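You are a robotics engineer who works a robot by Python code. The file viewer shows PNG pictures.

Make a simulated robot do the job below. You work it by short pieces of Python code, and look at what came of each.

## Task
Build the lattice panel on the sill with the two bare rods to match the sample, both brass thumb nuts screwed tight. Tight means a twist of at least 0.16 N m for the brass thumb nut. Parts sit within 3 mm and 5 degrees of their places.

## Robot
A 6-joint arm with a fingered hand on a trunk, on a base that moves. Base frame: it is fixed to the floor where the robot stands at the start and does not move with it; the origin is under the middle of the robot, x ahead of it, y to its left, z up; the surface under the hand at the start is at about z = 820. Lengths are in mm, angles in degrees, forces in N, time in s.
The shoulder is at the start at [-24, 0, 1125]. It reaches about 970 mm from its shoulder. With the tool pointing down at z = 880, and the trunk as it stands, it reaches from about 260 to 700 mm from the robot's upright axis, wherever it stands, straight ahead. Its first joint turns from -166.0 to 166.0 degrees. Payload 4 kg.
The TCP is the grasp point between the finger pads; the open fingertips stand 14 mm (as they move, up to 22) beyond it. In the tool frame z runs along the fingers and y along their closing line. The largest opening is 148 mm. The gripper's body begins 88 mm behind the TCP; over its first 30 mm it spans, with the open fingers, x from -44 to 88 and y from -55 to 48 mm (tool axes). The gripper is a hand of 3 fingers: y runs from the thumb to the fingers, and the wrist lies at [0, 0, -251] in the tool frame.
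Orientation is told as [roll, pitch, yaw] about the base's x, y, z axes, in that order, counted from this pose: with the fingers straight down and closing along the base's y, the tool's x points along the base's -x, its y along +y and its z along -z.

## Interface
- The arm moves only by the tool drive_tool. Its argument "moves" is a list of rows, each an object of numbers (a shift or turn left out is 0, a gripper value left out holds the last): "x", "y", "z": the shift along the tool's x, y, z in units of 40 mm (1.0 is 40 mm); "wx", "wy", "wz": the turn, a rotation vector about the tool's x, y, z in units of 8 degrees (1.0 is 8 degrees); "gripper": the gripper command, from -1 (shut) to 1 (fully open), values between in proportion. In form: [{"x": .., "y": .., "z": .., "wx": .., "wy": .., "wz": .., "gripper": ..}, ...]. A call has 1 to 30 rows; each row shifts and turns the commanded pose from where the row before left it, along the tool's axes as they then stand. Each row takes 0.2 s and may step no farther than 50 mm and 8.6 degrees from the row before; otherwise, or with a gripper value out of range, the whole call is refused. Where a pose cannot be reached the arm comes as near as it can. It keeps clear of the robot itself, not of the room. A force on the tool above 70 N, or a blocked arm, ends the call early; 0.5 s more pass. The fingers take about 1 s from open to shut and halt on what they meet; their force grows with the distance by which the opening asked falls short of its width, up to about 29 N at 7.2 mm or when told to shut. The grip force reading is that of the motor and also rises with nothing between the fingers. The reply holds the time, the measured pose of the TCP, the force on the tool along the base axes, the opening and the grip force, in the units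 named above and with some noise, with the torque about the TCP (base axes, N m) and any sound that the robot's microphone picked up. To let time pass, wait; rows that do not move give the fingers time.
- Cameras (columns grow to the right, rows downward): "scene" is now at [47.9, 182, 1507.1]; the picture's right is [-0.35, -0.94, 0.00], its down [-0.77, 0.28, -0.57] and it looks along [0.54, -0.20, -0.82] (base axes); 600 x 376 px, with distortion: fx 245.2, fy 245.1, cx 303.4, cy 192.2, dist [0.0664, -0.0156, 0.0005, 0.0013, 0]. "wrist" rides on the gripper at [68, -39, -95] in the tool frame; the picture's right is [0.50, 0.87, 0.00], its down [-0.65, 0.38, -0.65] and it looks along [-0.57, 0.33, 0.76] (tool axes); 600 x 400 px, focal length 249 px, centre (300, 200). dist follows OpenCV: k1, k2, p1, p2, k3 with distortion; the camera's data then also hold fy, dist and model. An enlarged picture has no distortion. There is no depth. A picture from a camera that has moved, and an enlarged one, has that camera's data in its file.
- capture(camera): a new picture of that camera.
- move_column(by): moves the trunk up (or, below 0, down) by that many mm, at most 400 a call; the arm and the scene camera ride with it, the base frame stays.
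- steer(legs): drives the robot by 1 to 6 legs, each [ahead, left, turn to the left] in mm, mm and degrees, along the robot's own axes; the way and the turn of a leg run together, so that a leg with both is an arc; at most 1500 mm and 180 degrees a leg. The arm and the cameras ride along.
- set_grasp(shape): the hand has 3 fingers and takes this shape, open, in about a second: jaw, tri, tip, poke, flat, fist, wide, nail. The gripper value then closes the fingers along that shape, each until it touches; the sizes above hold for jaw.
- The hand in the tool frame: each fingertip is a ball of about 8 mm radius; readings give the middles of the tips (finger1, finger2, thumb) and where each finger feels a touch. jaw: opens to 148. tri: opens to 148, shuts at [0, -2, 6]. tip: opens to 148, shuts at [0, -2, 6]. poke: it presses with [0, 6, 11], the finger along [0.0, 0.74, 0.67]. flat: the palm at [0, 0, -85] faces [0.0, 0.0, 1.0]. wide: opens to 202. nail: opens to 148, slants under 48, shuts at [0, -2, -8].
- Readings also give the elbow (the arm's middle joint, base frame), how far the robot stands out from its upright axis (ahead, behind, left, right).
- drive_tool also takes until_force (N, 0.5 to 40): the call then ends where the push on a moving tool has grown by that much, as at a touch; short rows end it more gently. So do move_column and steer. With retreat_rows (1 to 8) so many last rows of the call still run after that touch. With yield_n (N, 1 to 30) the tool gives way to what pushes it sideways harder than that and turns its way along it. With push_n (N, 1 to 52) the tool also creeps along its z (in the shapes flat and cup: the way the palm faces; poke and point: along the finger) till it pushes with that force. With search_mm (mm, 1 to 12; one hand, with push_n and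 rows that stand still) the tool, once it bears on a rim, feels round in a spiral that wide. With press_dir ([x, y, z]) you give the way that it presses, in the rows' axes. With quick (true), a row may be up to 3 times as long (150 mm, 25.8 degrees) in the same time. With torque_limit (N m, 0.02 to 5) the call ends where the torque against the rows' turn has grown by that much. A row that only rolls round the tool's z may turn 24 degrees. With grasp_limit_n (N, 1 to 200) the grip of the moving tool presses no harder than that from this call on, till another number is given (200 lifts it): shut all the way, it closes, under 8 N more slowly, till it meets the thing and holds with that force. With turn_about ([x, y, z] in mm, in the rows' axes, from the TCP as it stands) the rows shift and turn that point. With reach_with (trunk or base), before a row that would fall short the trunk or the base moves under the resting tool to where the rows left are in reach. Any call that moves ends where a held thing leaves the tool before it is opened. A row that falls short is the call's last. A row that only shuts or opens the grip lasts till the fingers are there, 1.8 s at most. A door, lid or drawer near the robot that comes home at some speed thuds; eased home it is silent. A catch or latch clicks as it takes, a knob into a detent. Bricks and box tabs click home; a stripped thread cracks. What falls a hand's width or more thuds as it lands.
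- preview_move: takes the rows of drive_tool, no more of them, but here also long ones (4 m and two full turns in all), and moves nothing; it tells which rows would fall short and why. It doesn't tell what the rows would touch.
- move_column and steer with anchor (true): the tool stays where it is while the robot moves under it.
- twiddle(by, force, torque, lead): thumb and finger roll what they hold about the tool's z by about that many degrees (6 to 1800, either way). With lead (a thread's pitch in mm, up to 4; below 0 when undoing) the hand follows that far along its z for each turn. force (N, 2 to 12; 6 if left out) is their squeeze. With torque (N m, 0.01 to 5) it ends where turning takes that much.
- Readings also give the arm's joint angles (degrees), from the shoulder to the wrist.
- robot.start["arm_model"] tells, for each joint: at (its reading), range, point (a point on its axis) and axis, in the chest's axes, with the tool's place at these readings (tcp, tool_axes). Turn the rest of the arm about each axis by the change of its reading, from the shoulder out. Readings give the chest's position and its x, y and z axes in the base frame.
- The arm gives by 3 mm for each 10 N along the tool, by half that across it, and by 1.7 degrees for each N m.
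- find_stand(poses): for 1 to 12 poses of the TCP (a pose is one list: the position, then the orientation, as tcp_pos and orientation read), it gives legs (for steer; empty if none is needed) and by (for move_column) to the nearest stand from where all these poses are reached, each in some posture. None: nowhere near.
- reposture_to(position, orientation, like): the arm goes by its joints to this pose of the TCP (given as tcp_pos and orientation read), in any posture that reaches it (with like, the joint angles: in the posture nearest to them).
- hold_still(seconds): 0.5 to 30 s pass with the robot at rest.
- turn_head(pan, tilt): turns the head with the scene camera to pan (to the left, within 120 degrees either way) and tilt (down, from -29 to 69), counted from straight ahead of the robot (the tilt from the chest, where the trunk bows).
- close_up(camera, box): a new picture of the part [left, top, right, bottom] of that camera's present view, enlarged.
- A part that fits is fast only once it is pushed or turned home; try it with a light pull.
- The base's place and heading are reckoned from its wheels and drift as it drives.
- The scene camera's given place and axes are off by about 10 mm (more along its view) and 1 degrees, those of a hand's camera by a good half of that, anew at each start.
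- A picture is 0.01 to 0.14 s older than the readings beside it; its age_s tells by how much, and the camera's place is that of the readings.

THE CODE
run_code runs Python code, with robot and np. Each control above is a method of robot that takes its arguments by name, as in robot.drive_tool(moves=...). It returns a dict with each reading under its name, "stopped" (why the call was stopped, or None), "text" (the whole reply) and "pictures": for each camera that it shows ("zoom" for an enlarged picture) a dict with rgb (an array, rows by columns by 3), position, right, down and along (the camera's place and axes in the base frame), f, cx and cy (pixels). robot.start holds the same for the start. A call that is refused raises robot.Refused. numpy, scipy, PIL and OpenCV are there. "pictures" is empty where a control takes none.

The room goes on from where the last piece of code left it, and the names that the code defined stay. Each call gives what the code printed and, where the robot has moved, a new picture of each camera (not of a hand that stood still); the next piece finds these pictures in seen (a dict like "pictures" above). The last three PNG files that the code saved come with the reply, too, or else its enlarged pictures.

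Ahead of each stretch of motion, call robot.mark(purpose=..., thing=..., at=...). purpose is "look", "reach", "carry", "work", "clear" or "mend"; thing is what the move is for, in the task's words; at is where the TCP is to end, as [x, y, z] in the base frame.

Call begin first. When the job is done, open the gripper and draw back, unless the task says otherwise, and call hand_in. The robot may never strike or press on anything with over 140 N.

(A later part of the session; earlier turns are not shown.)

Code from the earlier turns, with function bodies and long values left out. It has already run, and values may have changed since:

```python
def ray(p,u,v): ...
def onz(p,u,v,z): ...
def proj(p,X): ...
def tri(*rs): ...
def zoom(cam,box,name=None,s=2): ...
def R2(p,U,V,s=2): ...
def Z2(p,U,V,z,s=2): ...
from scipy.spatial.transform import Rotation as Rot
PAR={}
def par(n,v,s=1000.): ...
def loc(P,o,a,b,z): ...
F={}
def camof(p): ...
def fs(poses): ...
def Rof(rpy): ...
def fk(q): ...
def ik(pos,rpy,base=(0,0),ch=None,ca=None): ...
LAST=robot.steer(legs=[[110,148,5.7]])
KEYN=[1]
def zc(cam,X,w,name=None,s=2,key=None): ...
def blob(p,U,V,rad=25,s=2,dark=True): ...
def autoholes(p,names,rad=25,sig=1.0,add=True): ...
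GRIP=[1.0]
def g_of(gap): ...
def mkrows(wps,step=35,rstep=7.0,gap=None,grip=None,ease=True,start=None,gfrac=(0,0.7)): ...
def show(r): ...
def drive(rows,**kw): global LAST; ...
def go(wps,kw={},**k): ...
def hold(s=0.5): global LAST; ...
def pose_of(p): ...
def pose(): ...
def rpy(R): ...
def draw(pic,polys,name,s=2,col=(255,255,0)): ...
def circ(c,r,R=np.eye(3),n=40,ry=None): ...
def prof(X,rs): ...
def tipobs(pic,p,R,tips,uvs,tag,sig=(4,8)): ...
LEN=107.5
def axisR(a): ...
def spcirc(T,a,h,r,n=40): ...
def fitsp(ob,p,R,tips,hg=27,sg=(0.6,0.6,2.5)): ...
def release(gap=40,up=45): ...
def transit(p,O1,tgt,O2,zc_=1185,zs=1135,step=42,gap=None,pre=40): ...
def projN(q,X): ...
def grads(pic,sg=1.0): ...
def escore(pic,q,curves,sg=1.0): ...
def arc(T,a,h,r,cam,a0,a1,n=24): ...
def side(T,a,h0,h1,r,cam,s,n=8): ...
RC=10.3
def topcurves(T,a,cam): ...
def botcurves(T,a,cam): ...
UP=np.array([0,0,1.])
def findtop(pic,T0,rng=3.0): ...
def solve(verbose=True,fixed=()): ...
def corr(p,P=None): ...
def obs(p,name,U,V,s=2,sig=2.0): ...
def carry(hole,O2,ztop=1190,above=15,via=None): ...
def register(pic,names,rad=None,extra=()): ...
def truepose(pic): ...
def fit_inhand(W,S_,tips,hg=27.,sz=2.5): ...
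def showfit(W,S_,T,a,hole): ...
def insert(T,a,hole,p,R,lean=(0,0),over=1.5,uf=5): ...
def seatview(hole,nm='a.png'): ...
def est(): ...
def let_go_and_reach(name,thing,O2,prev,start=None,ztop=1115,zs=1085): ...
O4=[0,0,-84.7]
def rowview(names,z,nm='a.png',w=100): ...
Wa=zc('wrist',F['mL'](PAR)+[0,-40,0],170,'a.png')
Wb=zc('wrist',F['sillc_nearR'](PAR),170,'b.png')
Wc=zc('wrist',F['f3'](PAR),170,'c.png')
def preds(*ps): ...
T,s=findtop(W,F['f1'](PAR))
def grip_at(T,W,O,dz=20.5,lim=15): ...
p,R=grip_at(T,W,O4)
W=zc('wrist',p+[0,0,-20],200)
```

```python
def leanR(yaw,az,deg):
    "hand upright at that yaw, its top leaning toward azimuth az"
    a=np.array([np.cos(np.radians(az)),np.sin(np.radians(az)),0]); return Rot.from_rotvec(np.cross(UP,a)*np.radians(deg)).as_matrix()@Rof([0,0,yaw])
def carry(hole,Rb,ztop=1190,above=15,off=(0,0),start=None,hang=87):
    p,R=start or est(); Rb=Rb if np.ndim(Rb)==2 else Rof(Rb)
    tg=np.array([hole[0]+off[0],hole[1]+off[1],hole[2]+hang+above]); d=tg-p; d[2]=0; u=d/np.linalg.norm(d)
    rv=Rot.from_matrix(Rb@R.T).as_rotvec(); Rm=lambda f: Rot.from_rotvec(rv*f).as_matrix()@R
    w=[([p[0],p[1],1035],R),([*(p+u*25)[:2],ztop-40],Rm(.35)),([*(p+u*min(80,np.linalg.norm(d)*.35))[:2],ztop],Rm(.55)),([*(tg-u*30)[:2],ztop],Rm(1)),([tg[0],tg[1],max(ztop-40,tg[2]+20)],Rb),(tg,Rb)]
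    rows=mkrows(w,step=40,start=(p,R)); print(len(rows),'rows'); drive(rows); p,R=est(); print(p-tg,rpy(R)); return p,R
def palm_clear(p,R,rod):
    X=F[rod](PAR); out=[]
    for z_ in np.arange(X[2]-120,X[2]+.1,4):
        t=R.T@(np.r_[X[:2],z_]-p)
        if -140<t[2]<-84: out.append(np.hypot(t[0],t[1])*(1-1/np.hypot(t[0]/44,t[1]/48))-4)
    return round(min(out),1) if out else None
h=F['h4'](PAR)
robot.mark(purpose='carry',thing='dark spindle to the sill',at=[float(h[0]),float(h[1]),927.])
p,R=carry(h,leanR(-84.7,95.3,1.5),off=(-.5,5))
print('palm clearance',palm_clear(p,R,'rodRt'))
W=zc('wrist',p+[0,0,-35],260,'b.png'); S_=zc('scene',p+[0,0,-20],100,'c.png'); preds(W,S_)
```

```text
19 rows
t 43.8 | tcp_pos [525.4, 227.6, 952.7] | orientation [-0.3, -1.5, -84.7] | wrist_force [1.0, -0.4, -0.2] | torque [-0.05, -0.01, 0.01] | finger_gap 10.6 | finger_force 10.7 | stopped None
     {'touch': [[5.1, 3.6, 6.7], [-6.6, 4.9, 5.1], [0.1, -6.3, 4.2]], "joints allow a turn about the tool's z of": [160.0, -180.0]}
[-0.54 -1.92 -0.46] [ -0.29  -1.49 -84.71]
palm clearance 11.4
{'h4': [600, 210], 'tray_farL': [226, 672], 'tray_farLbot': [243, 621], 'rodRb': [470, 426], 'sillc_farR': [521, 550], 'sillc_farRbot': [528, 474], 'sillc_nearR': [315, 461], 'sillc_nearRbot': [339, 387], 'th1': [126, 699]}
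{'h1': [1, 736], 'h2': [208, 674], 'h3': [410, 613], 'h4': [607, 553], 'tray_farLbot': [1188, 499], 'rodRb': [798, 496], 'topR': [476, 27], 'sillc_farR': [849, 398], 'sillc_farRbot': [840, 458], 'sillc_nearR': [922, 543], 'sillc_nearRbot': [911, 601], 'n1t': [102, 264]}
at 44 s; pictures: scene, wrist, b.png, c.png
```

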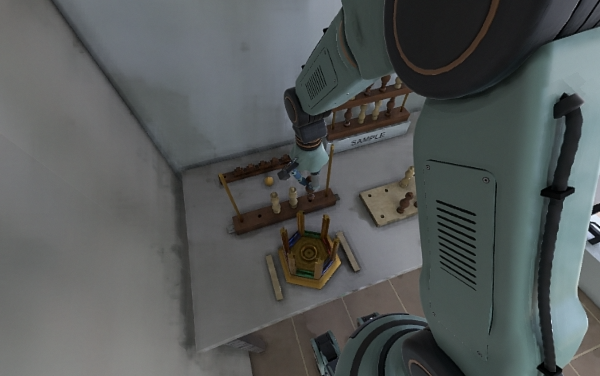

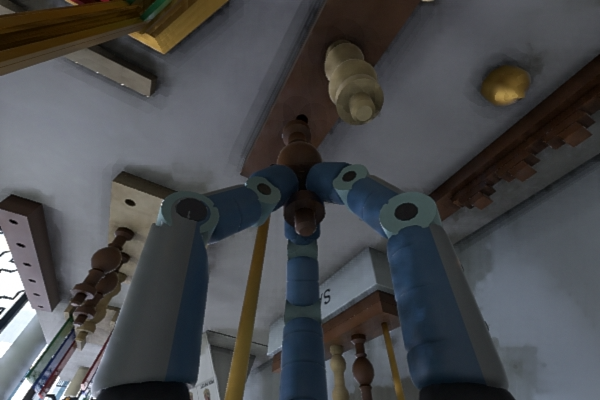

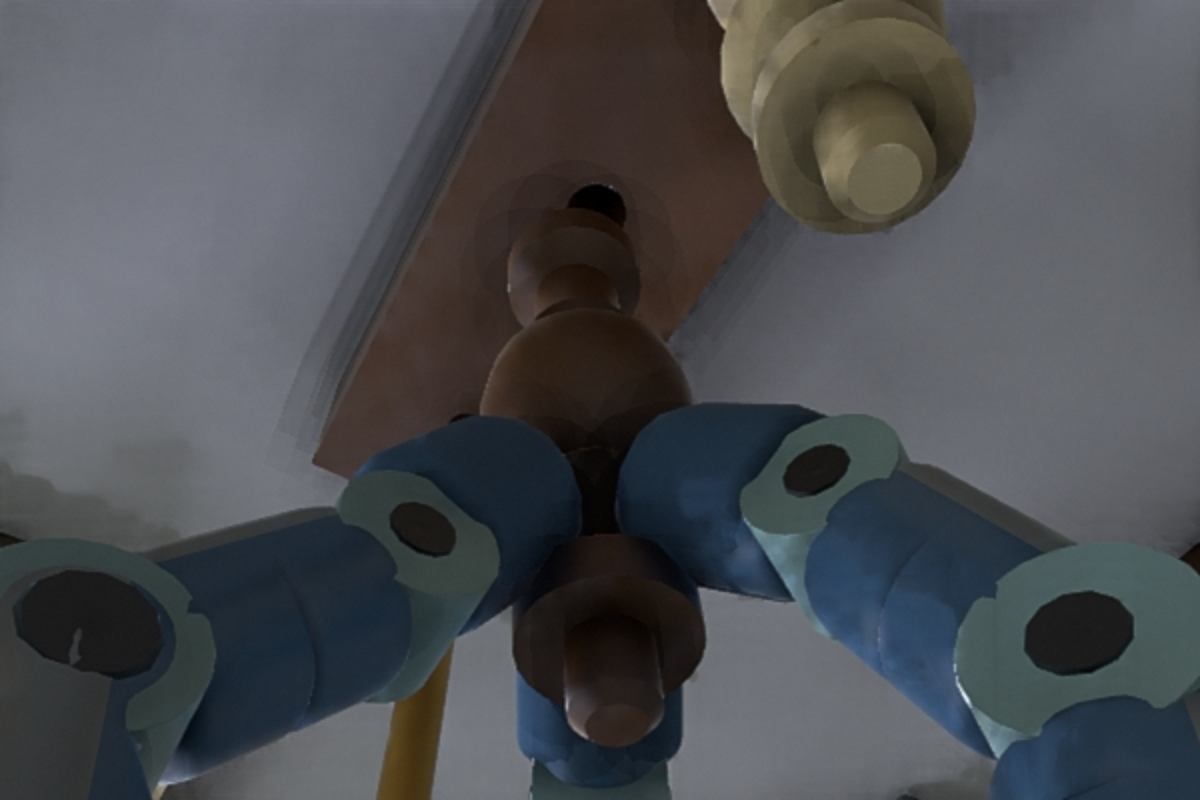

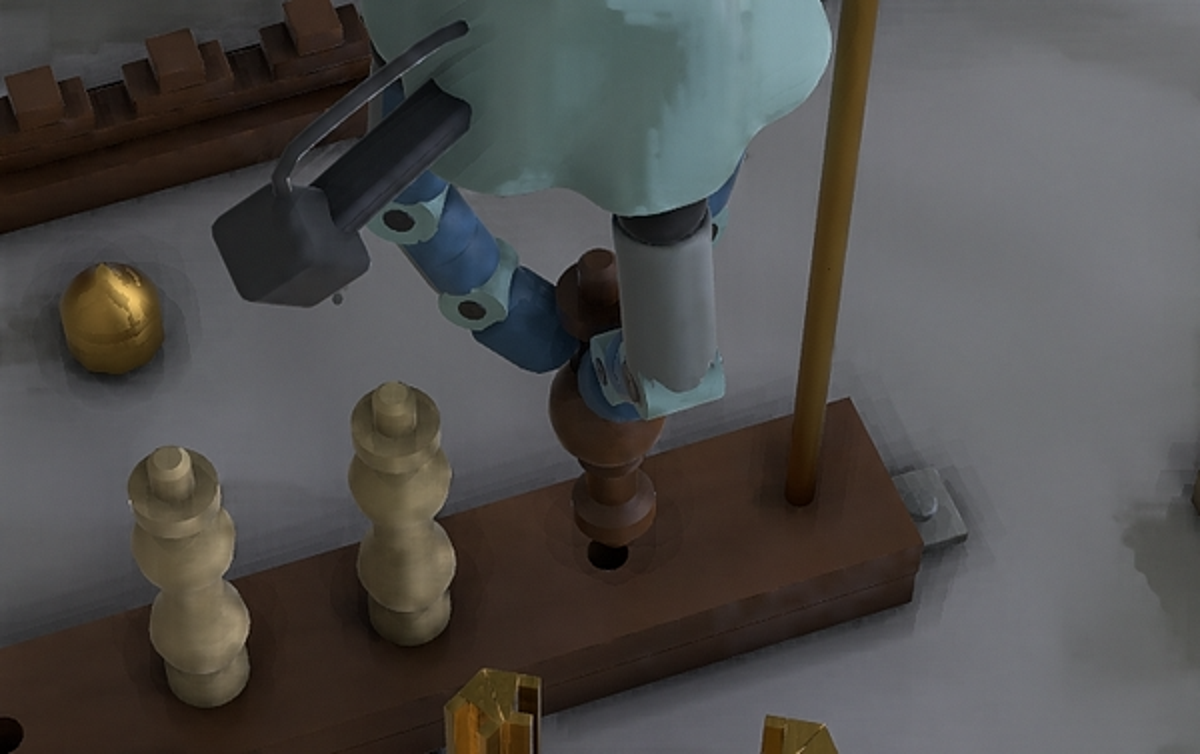

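```python
register(W,[],extra=[('h4',597.5,211),('sillc_nearR',313,463)])
register(S_,[],extra=[('h4',608,554),('sillc_farR',850,397),('sillc_nearRbot',912,602)])
T,a,p,R=fit_inhand(W,S_,LAST['fingertips']); print('hole',h); showfit(W,S_,T,a,h)
def plan(T,a,hole,p,R,lean):
    tip=T-a*LEN; tgt=np.array([np.radians(lean[0]),np.radians(lean[1]),1.]); tgt/=np.linalg.norm(tgt)
    Rc=Rot.from_rotvec(np.cross(a,tgt)).as_matrix(); return hole+[0,0,-11]+Rc@(p-tip),Rc@R
for ln in ((0,0),(0,1),(0,2),(0.5,2.5)):
    pp,RR=plan(T,a,h,p,R,ln); print(ln,pp,rpy(RR),palm_clear(pp,RR,'rodRt'))
```

```text
reg w19 [ 0.17  0.24 -0.2   0.02 -0.01  0.  ] res [ 0.1  0.2  0.1 -0.5]
reg s19 [ 0.02  0.03 -0.    0.01 -0.    0.01] res [-0.2 -0.2 -0.2  0.6  0.1 -0.4]
x [ 0.45 -0.02  2.2   1.96  7.24] score 132.5 top [527.01 230.55 976.17] tilt [1.12 4.14] tip [524.9  222.79 868.97] in tool [-3.7  -1.32 83.43]
hole [526.68 224.96 851.06]
(0, 0) [526.22 224.9  923.59] [  1.23   2.55 -84.71] 0.1
(0, 1) [526.22 226.36 923.58] [  1.14   1.55 -84.71] 3.9
(0, 2) [526.22 227.81 923.54] [  1.04   0.56 -84.7 ] 7.6
(0.5, 2.5) [526.94 228.54 923.51] [  0.5    0.11 -84.73] 9.3
at 44 s; pictures: a.png
```

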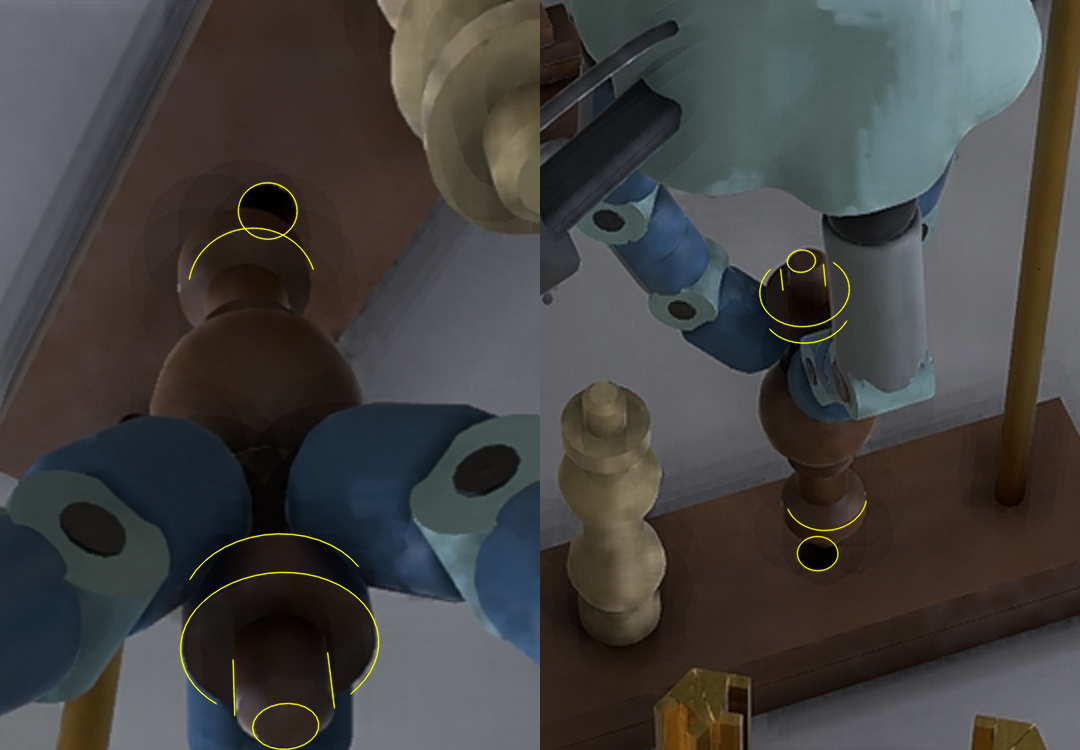

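```python
DARK=[True]
def botcurves(T,a,cam):
    c=[arc(T,a,96.5,RC,cam,-80,80,40)]
    if DARK[0]: c.append(arc(T,a,90.2,RC,cam,-110,110,44))
    return c
T,a,p,R=fit_inhand(W,S_,LAST['fingertips']); print('hole',h); showfit(W,S_,T,a,h)
for ln in ((0,0),(0,1),(0,2),(0.5,2.5)):
    pp,RR=plan(T,a,h,p,R,ln); print(ln,pp,rpy(RR),palm_clear(pp,RR,'rodRt'))
```

```text
x [ 0.43 -0.62  0.63  6.24  4.62] score 213.3 top [528.13 229.25 974.59] tilt [3.57 2.64] tip [521.44 224.3  867.41] in tool [-1.84 -4.62 84.96]
hole [526.68 224.96 851.06]
(0, 0) [526.02 225.51 925.16] [  3.52   0.83 -84.75] 5.3
(0, 1) [526.02 226.99 925.14] [  3.43  -0.16 -84.72] 8.6
(0, 2) [526.02 228.47 925.09] [  3.34  -1.16 -84.69] 11.6
(0.5, 2.5) [526.76 229.21 925.06] [  2.8   -1.61 -84.68] 12.9
at 44 s; pictures: a.png
```

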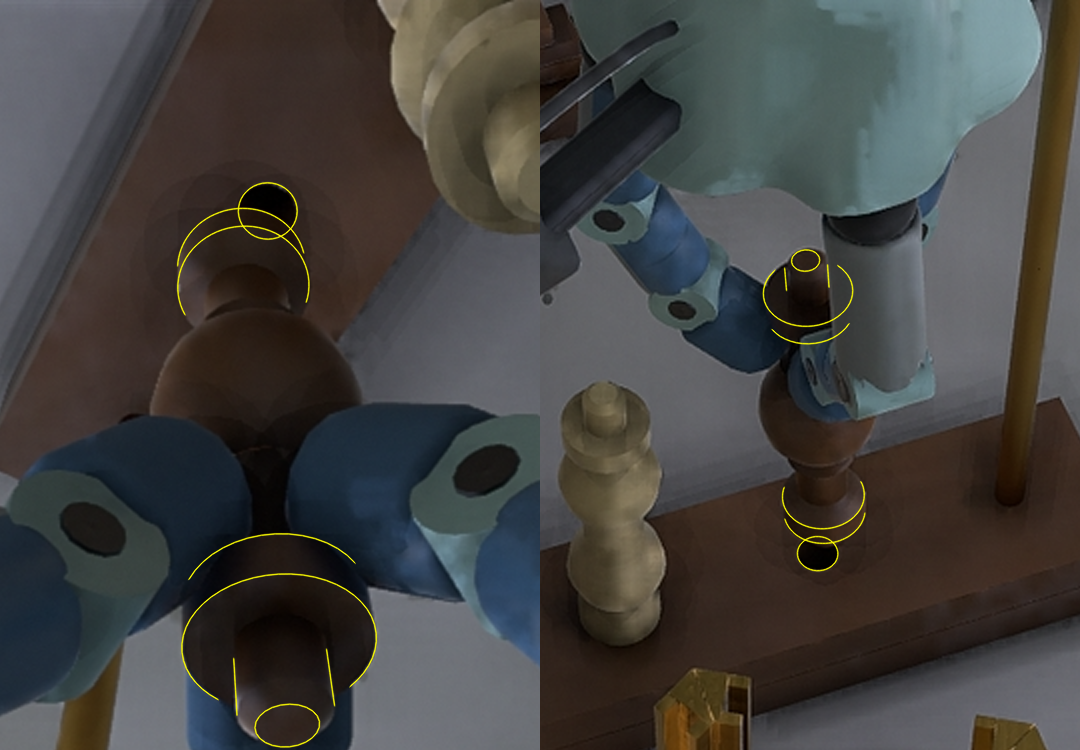

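```python
p,R,seat=insert(T,a,h,p,R,lean=(0.5,1.0))
print('palm',palm_clear(p,R,'rodRt')); seatview(h)
```

```text
t 46.6 | tcp_pos [527.3, 227.0, 925.5] | orientation [3.0, -0.4, -84.8] | wrist_force [-0.3, -0.2, 2.5] | torque [-0.01, 0.0, 0.01] | finger_gap 9.9 | finger_force 13.6 | stopped stopped in row 10: the force on the tool changed by as much as was asked; the commanded pose now lies on the row's line, as far along as the tool got
     {'touch': [[5.6, 4.0, 6.6], [-5.5, 4.9, 6.3], [0.3, -5.9, 5.7]], "joints allow a turn about the tool's z of": [160.0, -180.0], 'stopped in row 10': "the force on the tool changed by as much as was asked; the commanded pose now lies on the row's line, as far along as the tool got"}
seat expected at [526.76 226.99 925.14] now [526.84 227.24 927.24] [  2.9   -0.38 -84.78]
palm 9.0
at 47 s; pictures: scene, wrist, a.png
```

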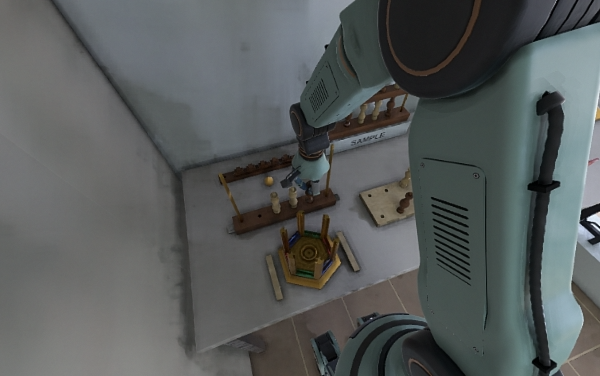

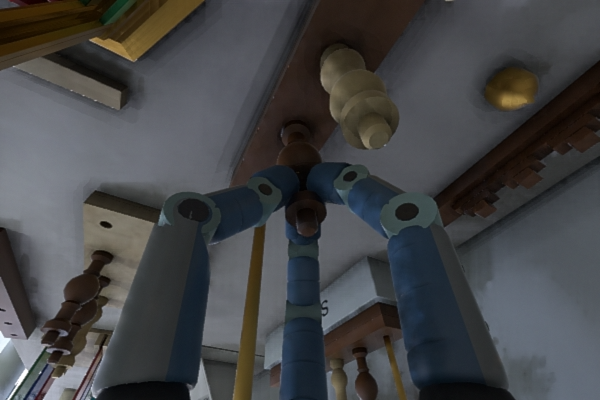

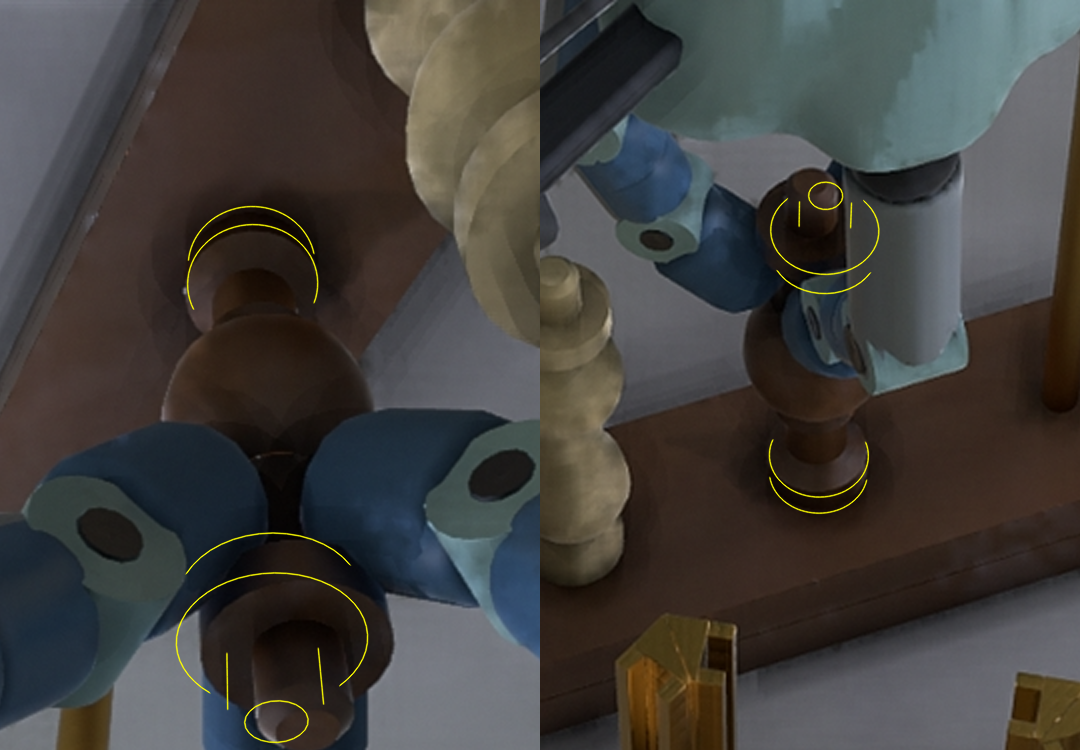

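```python
import functools
_mk=mkrows
def mkrows(wps,**k):
    k.setdefault('rstep',8.0); rows=_mk(wps,**k)
    return rows
def drive(rows,**kw):
    global LAST
    for i in range(0,len(rows),30):
        LAST=robot.drive_tool(moves=rows[i:i+30],**kw); KEYN[0]+=1
        for r in rows[i:i+30]:
            if 'gripper' in r: GRIP[0]=r['gripper']
        if LAST['stopped']: break
    show(LAST); return LAST
def let_go_and_reach(name,thing,O2,prev,start=None,ztop=1115,zs=1085,away=(0,0)):
    b=F[name](PAR); tg=b-[0,0,20.5]; p,R=start or est()
    robot.mark(purpose='clear',thing=prev,at=[float(p[0]),float(p[1]),float(zs)])
    drive([{'gripper':g_of(40)}])
    robot.mark(purpose='reach',thing=thing,at=[float(x) for x in tg])
    Rb=Rof(O2); yaw0=rpy(R)[2]; Rm=lambda f: Rof([0,0,yaw0+(O2[2]-yaw0)*f])
    d=tg-p; d[2]=0; u=d/np.linalg.norm(d); aw=np.r_[away,0]
    w=[(p+[0,0,45],R),([*(p+aw)[:2],zs+12],R),([*(p+u*45)[:2],ztop+5],Rm(.12))]
    f=(p[1]-110)/(p[1]-tg[1]); f=max(f,.45); w+=[([*(p+d*f)[:2],ztop],Rm(max(.5,f*.8))),([tg[0],tg[1],1010],Rb),(tg,Rb)]
    rows=mkrows(w,step=40,start=(p,R)); print(len(rows),'rows'); drive(rows)
    p,R=est(); W=zc('wrist',p+[0,0,-20],200); T,s=findtop(W,b); pc,Rc=pose_of(W)
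    print('pose',p-tg,rpy(R),'top-model',T-b,'top-tcp',T-pc,'score',s)
    draw(W,topcurves(T,UP,corr(W)['position'])+botcurves(T,UP,corr(W)['position']),'b.png')
    return T,W
O2=[0,0,35.4]
T,W=let_go_and_reach('f2','second dark spindle',O2,'dark spindle',away=(0,3))
rowview(['h2','h3','h4'],F['h1'](PAR)[2]);
```

```text
t 47.8 | tcp_pos [527.5, 227.1, 925.1] | orientation [3.0, -0.4, -84.8] | wrist_force [0.2, -0.5, 1.0] | torque [-0.03, 0.0, -0.02] | finger_gap 39.9 | finger_force 0.1 | stopped None
     {'mean force': [-0.13, -0.01, 1.05], "joints allow a turn about the tool's z of": [160.0, -180.0]}
24 rows
t 53.1 | tcp_pos [429.2, -34.0, 917.0] | orientation [-0.1, -0.2, 35.3] | wrist_force [1.3, 0.1, -0.4] | torque [-0.02, 0.02, 0.06] | finger_gap 39.5 | finger_force 0.1 | stopped None
     {"joints allow a turn about the tool's z of": [330.0, -10.0]}
pose [-0.82  0.53 -0.59] [-0.05 -0.23 35.28] top-model [-0.55  1.63  0.  ] top-tcp [ 0.21  1.04 21.49] score 80.99443764959166
at 53 s; pictures: scene, wrist, b.png, a.png
```

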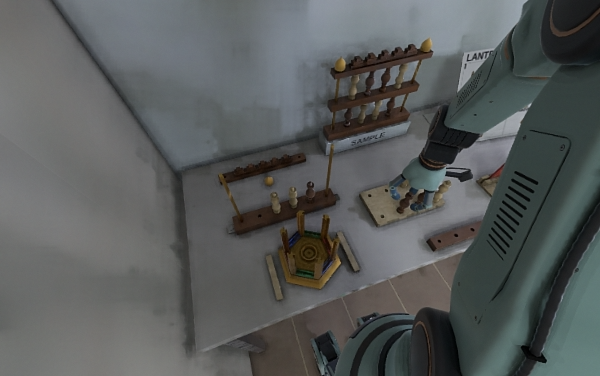

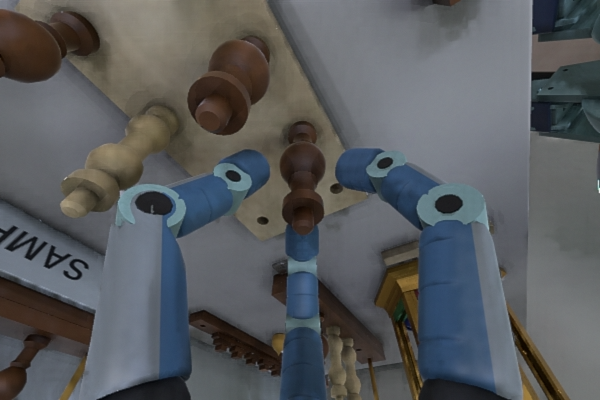

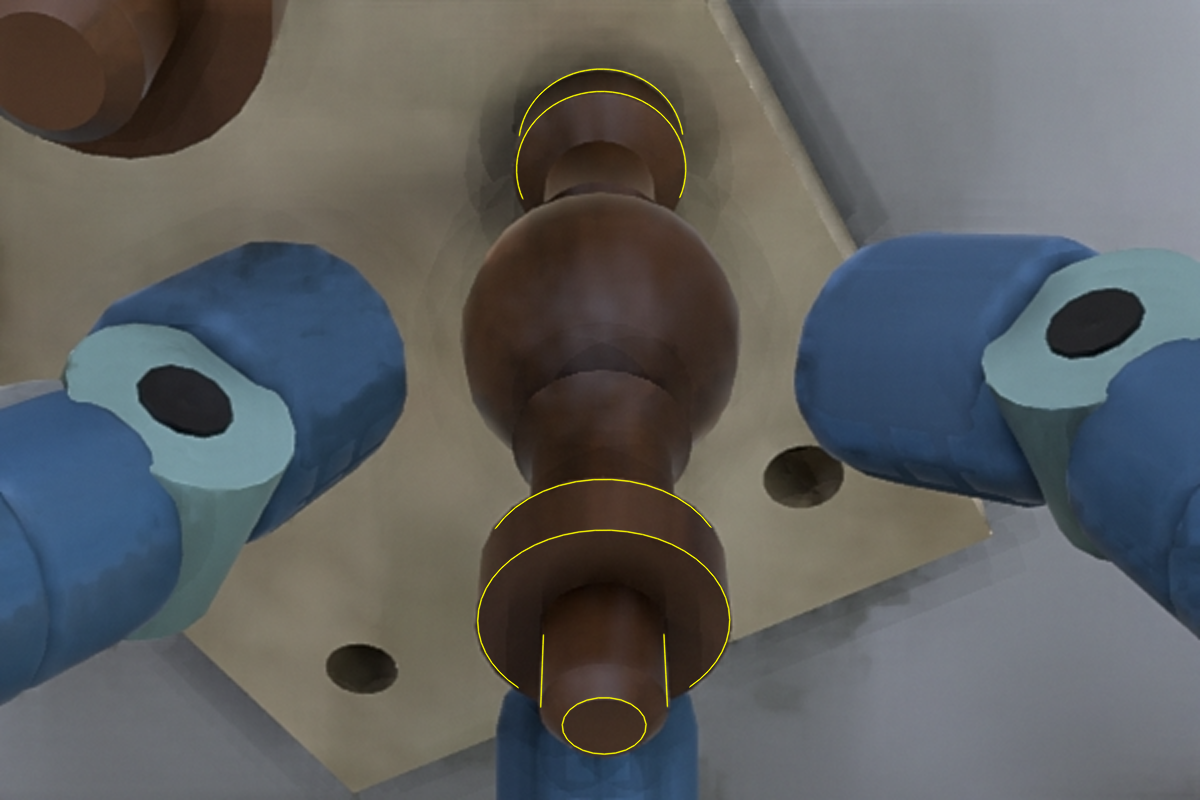

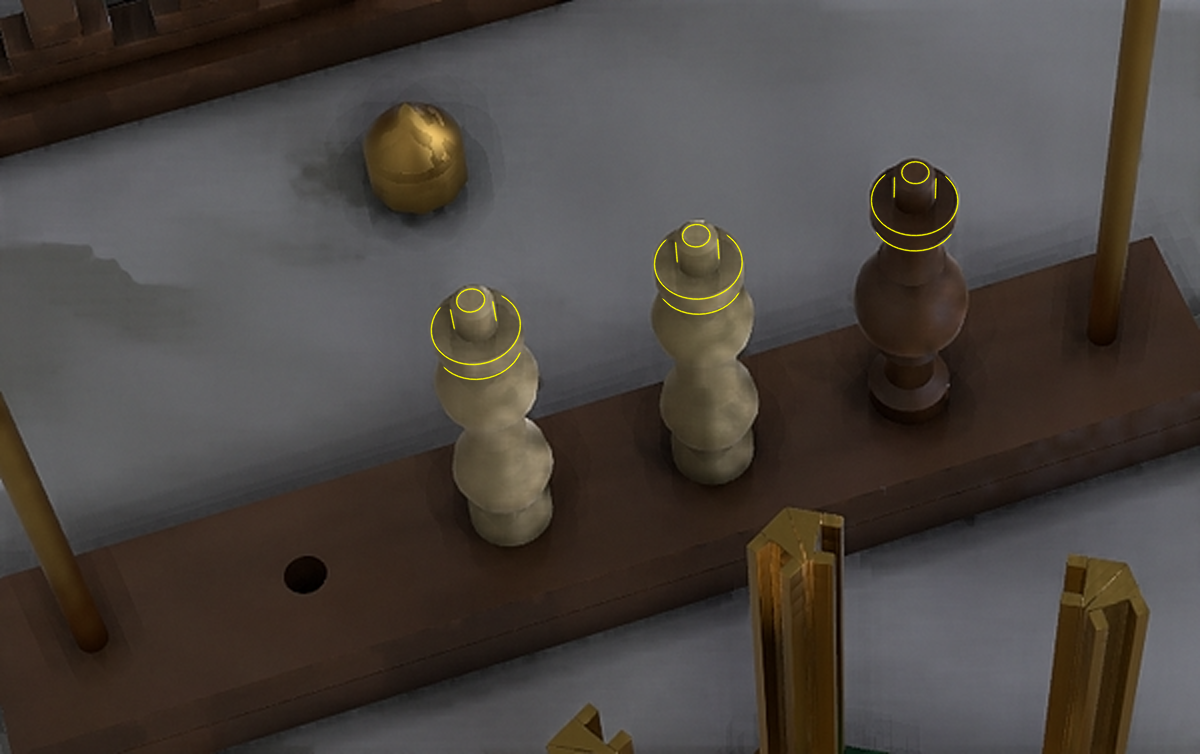

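```python
obs(W,'f2',604,726,sig=3); obs(W,'th1',362,668); obs(W,'tray_farL',355,793,sig=3); obs(W,'tray_nearL',991,534,sig=3)
solve(False); print({k:round(PAR[k],2) for k in ('wtx','wty','wtz','wrx','wry','wrz','zt','sx','sy','sa')})
T,s=findtop(W,F['f2'](PAR)); print(T-F['f2'](PAR),T-truepose(W)[0])
def grip_at(T,W,O=None,dz=20.5,lim=15):
    p,R=truepose(W)
    rows=mkrows([(T-[0,0,dz],R)],start=(p,R))+[{'gripper':g_of(32)},{'gripper':-1}]
    drive(rows,grasp_limit_n=lim); p,R=est(); print('grip at',p,rpy(R),LAST['fingertips']); return T-[0,0,dz],R
p,R=grip_at(T,W)
def carry_rows(hole,Rb,ztop=1190,above=15,off=(0,0),start=None,hang=87):
    p,R=start or est(); Rb=Rb if np.ndim(Rb)==2 else Rof(Rb)
    tg=np.array([hole[0]+off[0],hole[1]+off[1],hole[2]+hang+above]); d=tg-p; d[2]=0; L=np.linalg.norm(d); u=d/L
    rv=Rot.from_matrix(Rb@R.T).as_rotvec(); Rm=lambda f: Rot.from_rotvec(rv*f).as_matrix()@R
    s1=max(20,min(110-p[1]-60,L*.3)); s2=max(s1+30,min(110-p[1],L*.6))
    w=[([p[0],p[1],1040],R),([*(p+u*s1)[:2],ztop-40],Rm(s1/L)),([*(p+u*s2)[:2],ztop],Rm(s2/L)),([*(tg-u*30)[:2],ztop],Rm(.95)),([tg[0],tg[1],max(ztop-40,tg[2]+20)],Rb),(tg,Rb)]
    return mkrows(w,step=40,start=(p,R)),tg
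h=F['h1'](PAR)
rows,tg=carry_rows(h,leanR(95.3,-84.7,1.5),off=(.5,-5),start=(p,R))
pv=robot.preview_move(moves=rows); print(len(rows),pv['text'])
```

```text
{'wtx': -0.58, 'wty': -1.84, 'wtz': -8.13, 'wrx': 0.02, 'wry': -0.37, 'wrz': 0.24, 'zt': 823.31, 'sx': 518.45, 'sy': 305.67, 'sa': 95.29}
[-0.19  0.14  0.  ] [-0.15  0.12 22.9 ]
t 55.0 | tcp_pos [430.3, -35.6, 918.3] | orientation [-0.1, -0.2, 35.3] | wrist_force [-0.6, 0.1, 0.4] | torque [0.03, 0.04, 0.02] | finger_gap 8.6 | finger_force 14.5 | stopped None
     {'mean force': [-0.05, 0.3, 0.09], 'touch': [[6.1, 3.0, 6.3], [-7.0, 5.5, 6.4], [-1.5, -5.6, 4.1]], "joints allow a turn about the tool's z of": [330.0, -10.0]}
grip at [430.53 -35.19 918.12] [-0.04 -0.15 35.3 ] [[11.0, 5.9, 5.6], [-12.1, 6.9, 6.0], [0.8, -10.5, 4.5]]
23 every row is in reach
fingertips at the last pose, as now bent (base frame): [[508.0, 370.0, 949.0], [505.0, 393.0, 950.0], [523.0, 383.0, 951.0]]
at 55 s; pictures: scene, wrist
```

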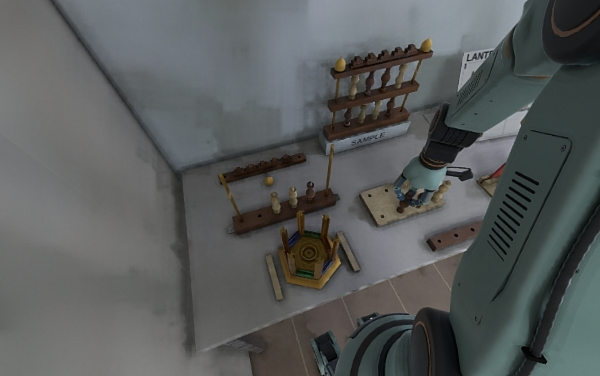

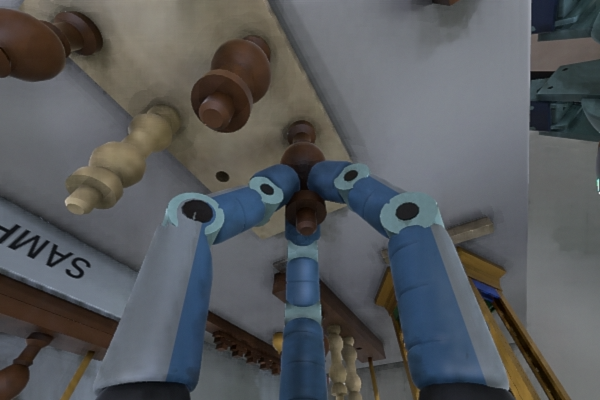

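```python
robot.mark(purpose='carry',thing='second dark spindle to the sill',at=[float(h[0]),float(h[1]),926.])
drive(rows); p,R=est(); print(p-tg,rpy(R),'palm',palm_clear(p,R,'rodLt'))
W=zc('wrist',p+[0,0,-35],260,'b.png'); S_=zc('scene',p+[0,0,-20],100,'c.png'); preds(W,S_)
```

```text
t 60.0 | tcp_pos [512.3, 379.3, 955.2] | orientation [-0.1, -1.8, 95.3] | wrist_force [0.0, -0.1, 0.1] | torque [0.02, 0.03, 0.01] | finger_gap 9.5 | finger_force 10.6 | stopped None
     {'touch': [[6.3, 3.5, 6.1], [-7.0, 5.8, 5.8], [0.0, -4.7, 5.6]], "joints allow a turn about the tool's z of": [330.0, -10.0]}
[ 0.45 -1.5   1.05] [-0.01 -1.77 95.26] palm 15.3
{'h1': [586, 221], 'rodLb': [460, 433], 'sillc_farL': [307, 467], 'sillc_farLbot': [332, 393], 'sillc_nearL': [511, 555], 'sillc_nearLbot': [518, 478]}
{'h1': [625, 563], 'h2': [832, 500], 'h3': [1034, 439], 'rodLb': [413, 627], 'rodLt': [156, 65], 'topL': [210, 95], 'sillc_farL': [296, 573], 'sillc_farLbot': [324, 628], 'sillc_nearL': [332, 743], 'sillc_nearLbot': [359, 794], 'n1t': [727, 91]}
at 60 s; pictures: scene, wrist, b.png, c.png
```

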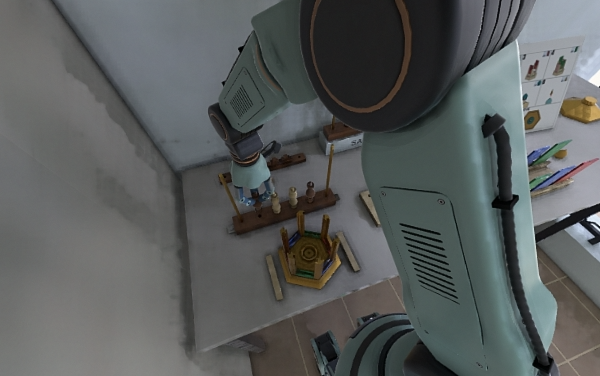

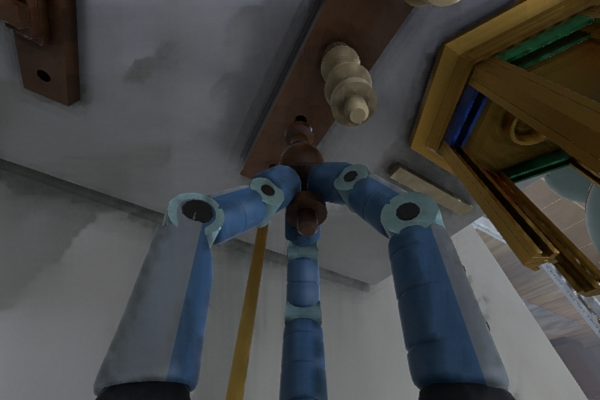

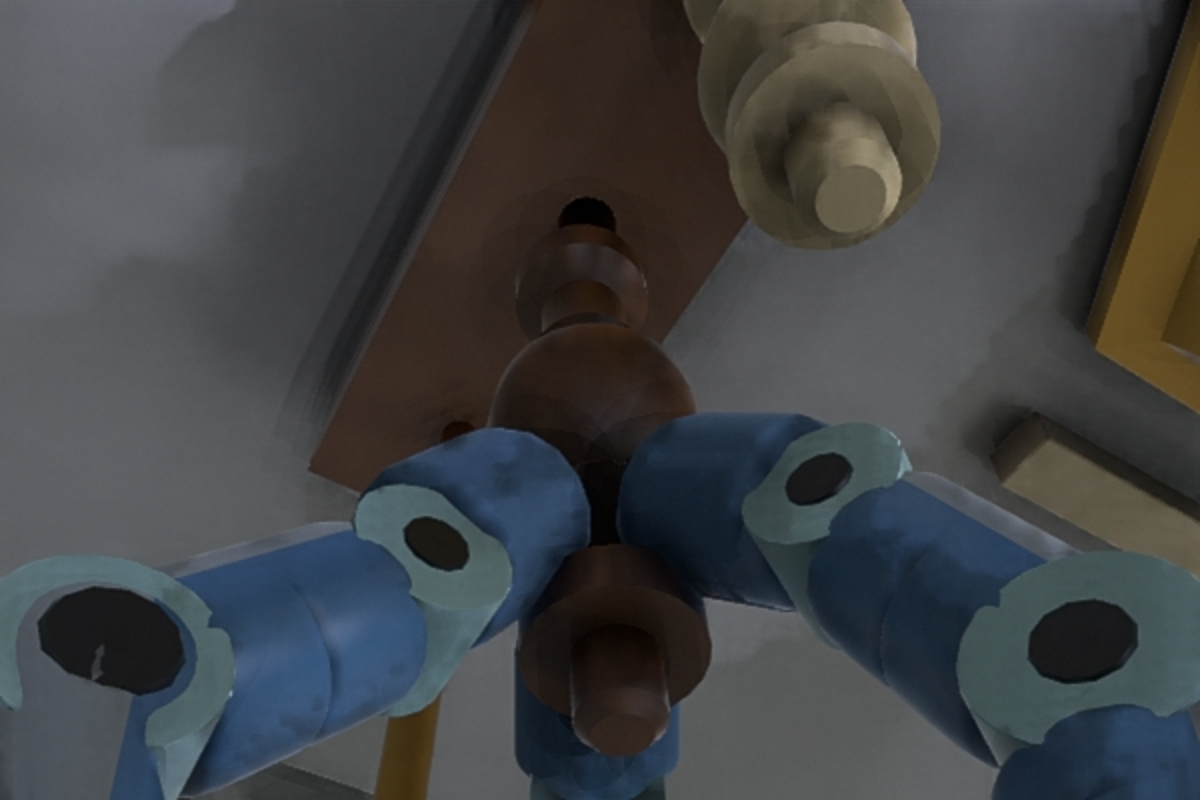

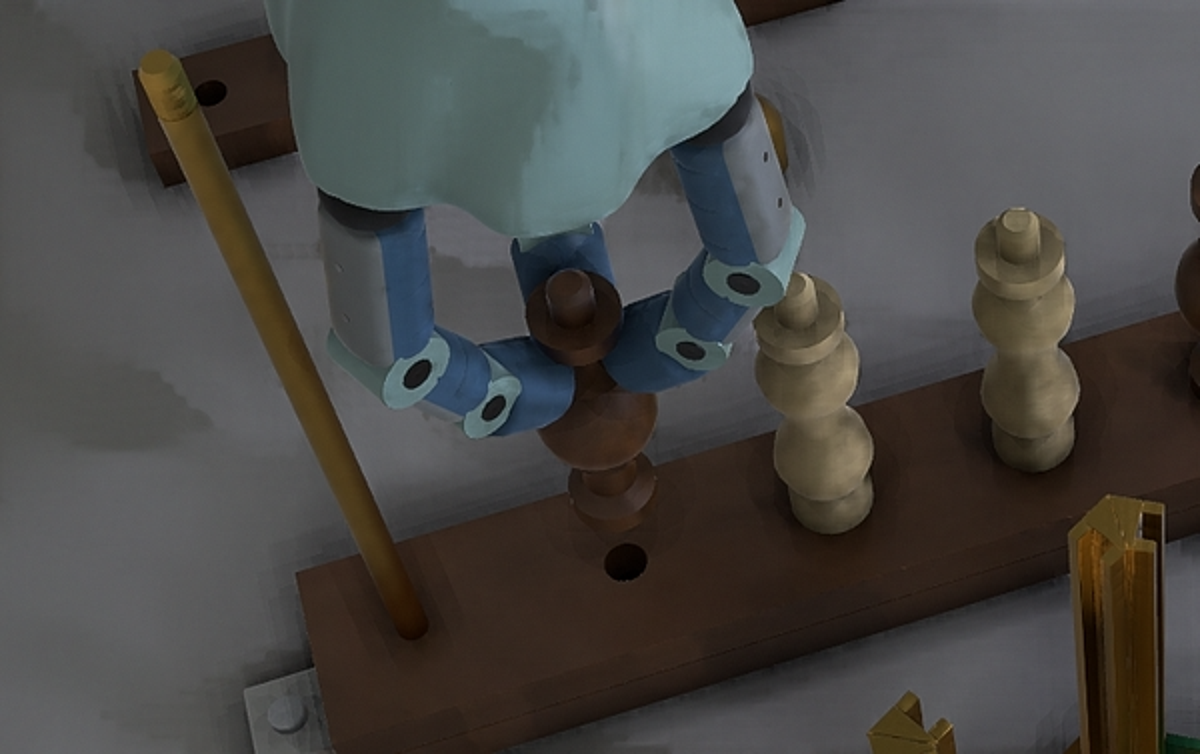

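```python
Wt=zc('wrist',F['topR'](PAR),150); register(Wt,['topR'])
obs(S_,'rodLt',159,61,sig=3)
register(W,[],extra=[('h1',587,223.5),('sillc_farL',308,469)])
register(S_,['h1'],extra=[('topL',211,92),('sillc_farL',296,572)])
solve()
h=F['h1'](PAR)
T,a,p,R=fit_inhand(W,S_,LAST['fingertips']); print('hole',h); showfit(W,S_,T,a,h)
for ln in ((0,0),(0,-1),(0,-2)):
    pp,RR=plan(T,a,h,p,R,ln); print(ln,pp,rpy(RR),palm_clear(pp,RR,'rodLt'))
```

```text
Traceback (most recent call last):
  File "code45", line 2, in <module>
    Wt=zc('wrist',F['topR'](PAR),150); register(Wt,['topR'])
                                       ~~~~~~~~^^^^^^^^^^^^^
  File "code33", line 13, in register
    S=least_squares(res,[PAR[n] for n in ns]); PAR.update(zip(ns,map(float,S.x))); print('reg',k,S.x,'res',S.fun[:2*len(mine)].round(1))
                         ~~~^^^
KeyError: 'w24_tx'
at 60 s; pictures: 196_zoom.png
```

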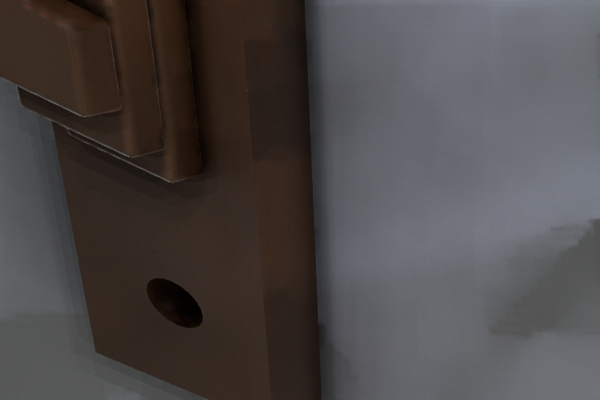

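```python
preds(Wt)
obs(Wt,'topL',349,606,sig=3)
obs(S_,'rodLt',159,61,sig=3)
register(W,[],extra=[('h1',587,223.5),('sillc_farL',308,469)])
register(S_,['h1'],extra=[('topL',211,92),('sillc_farL',296,572)])
solve()
h=F['h1'](PAR)
T,a,p,R=fit_inhand(W,S_,LAST['fingertips']); print('hole',h); showfit(W,S_,T,a,h)
for ln in ((0,0),(0,-1),(0,-2)):
    pp,RR=plan(T,a,h,p,R,ln); print(ln,pp,rpy(RR),palm_clear(pp,RR,'rodLt'))
```

```text
{'topL': [345, 600]}
reg w24 [ 0.26 -0.21 -0.07 -0.01 -0.01 -0.02] res [-0.  -0.3 -0.2  0.   0.2  0.1]
reg s24 [-0.03  0.08 -0.05 -0.    0.02  0.02] res [-0.8  0.9 -0.  -0.7  0.1  0.9  0.3  0. ]
stx=-2.92±1.15, srx=-0.36±0.09, sty=5.27±1.41, sry=-0.66±0.09, stz=0.10±1.51, srz=-0.18±0.09, wtx=-0.59±0.28, wrx=0.01±0.06, wty=-1.84±0.81, wry=-0.37±0.08, wtz=-8.37±1.12, wrz=0.23±0.08, zt=823.49±1.36, sx=518.29±0.41, sy=305.71±0.37, sa=95.30±0.10, sh=29.15±0.30, pitch=54.10±0.09, rod=135.21±0.23, rodh=222.98±0.53, sl=159.92±0.25, sw=24.77±0.12, tx=471.91±0.51, ty=-60.58±0.41, ta=95.38±0.10, tp=60.04±0.12, tr=39.98±0.11, th=19.37±0.46, sp=96.16±0.35, tl=115.03±0.23, tw=60.07±0.18, ux=713.88±0.69, uy=346.35±0.64, ua=95.71±0.14, uh=15.02±0.59, mx=324.35±0.79, my=-225.79±0.75, ma=95.50±0.13, mh=23.58±0.35, ml=155.35±0.34, mw=16.10±0.18, n1x=647.96±1.57, n1y=337.07±0.69, n2x=510.37±2.06, n2y=-666.44±2.75, nh=35.93±1.57, standAx=-0.32±0.65, standAy=-0.35±0.80, standAa=0.02±0.06, fd=3.16±0.49, thx=503.18±0.50, thy=32.82±0.43
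rms 0.4846064331666839 cost 52.343314858699074
{'w0': [0.0, 1.0, 0.4], 'w1': [-0.1, -0.2, 0.1], 'w2': [0.1, 0.1, 0.3], 'w3': [0.5, 0.7, -0.1], 'w4': [-0.1, -0.2, -0.1], 'w5': [-0.4, -0.2, -0.2], 'w6': [0.4, -0.3, 0.4], 'w8': [1.3, -0.7, 0.2], 'w9': [-0.7, 0.3, -0.3]}
x [-0.43  0.14  0.5  -4.33 -4.91] score 193.2 top [508.66 379.62 978.28] tilt [-2.48 -2.81] tip [513.3  384.89 871.01] in tool [-1.66 -2.14 84.93]
hole [510.79 386.5  852.64]
(0, 0) [512.82 386.26 926.59] [ 2.79  0.83 95.19] 5.1
(0, -1) [512.83 384.78 926.57] [ 2.7  -0.16 95.21] 8.5
(0, -2) [512.83 383.3  926.53] [ 2.61 -1.16 95.23] 11.5
at 60 s; pictures: a.png
```

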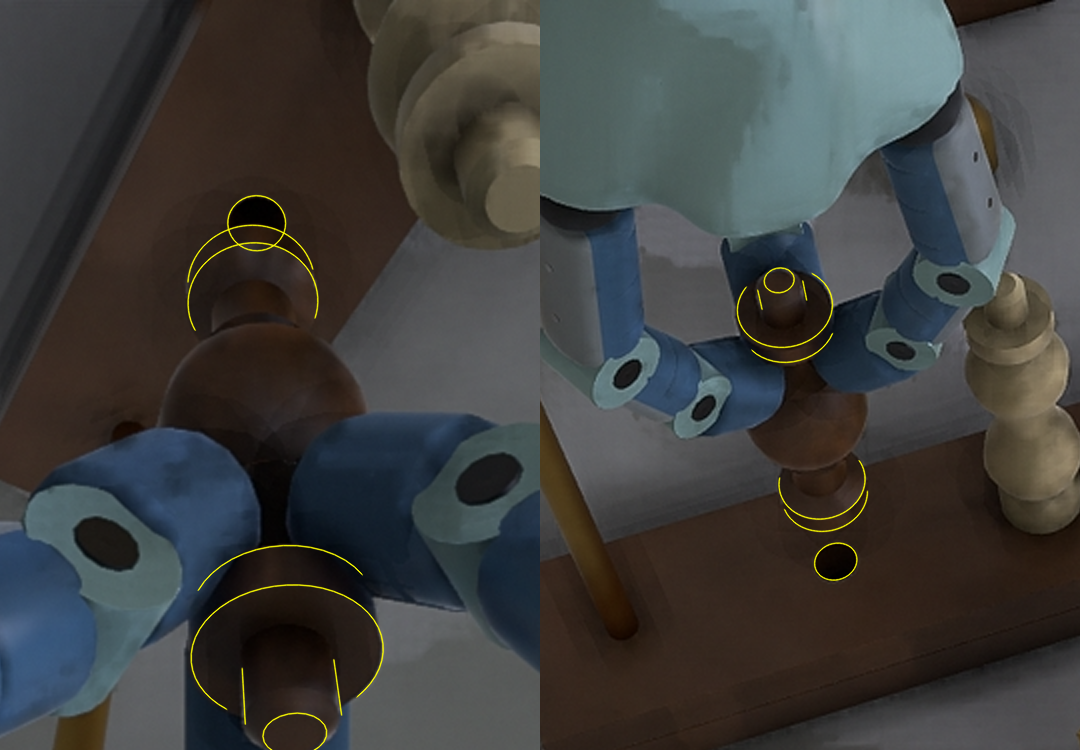

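```python
p,R,seat=insert(T,a,h,p,R,lean=(-0.3,-0.8))
print('palm',palm_clear(p,R,'rodLt')); seatview(h)
```

```text
t 63.0 | tcp_pos [513.1, 386.7, 927.5] | orientation [2.4, 0.1, 95.2] | wrist_force [-0.6, -0.1, 0.9] | torque [-0.01, 0.02, 0.01] | finger_gap 9.4 | finger_force 14.6 | stopped stopped in row 10: the force on the tool changed by as much as was asked; the commanded pose now lies on the row's line, as far along as the tool got
     {'touch': [[6.8, 3.9, 5.9], [-7.3, 6.0, 5.2], [0.4, -5.1, 4.6]], "joints allow a turn about the tool's z of": [320.0, -10.0], 'stopped in row 10': "the force on the tool changed by as much as was asked; the commanded pose now lies on the row's line, as far along as the tool got"}
seat expected at [512.38 385.07 926.59] now [513.45 387.23 927.17] [ 2.51  0.11 95.22]
palm 5.8
at 63 s; pictures: scene, wrist, a.png
```

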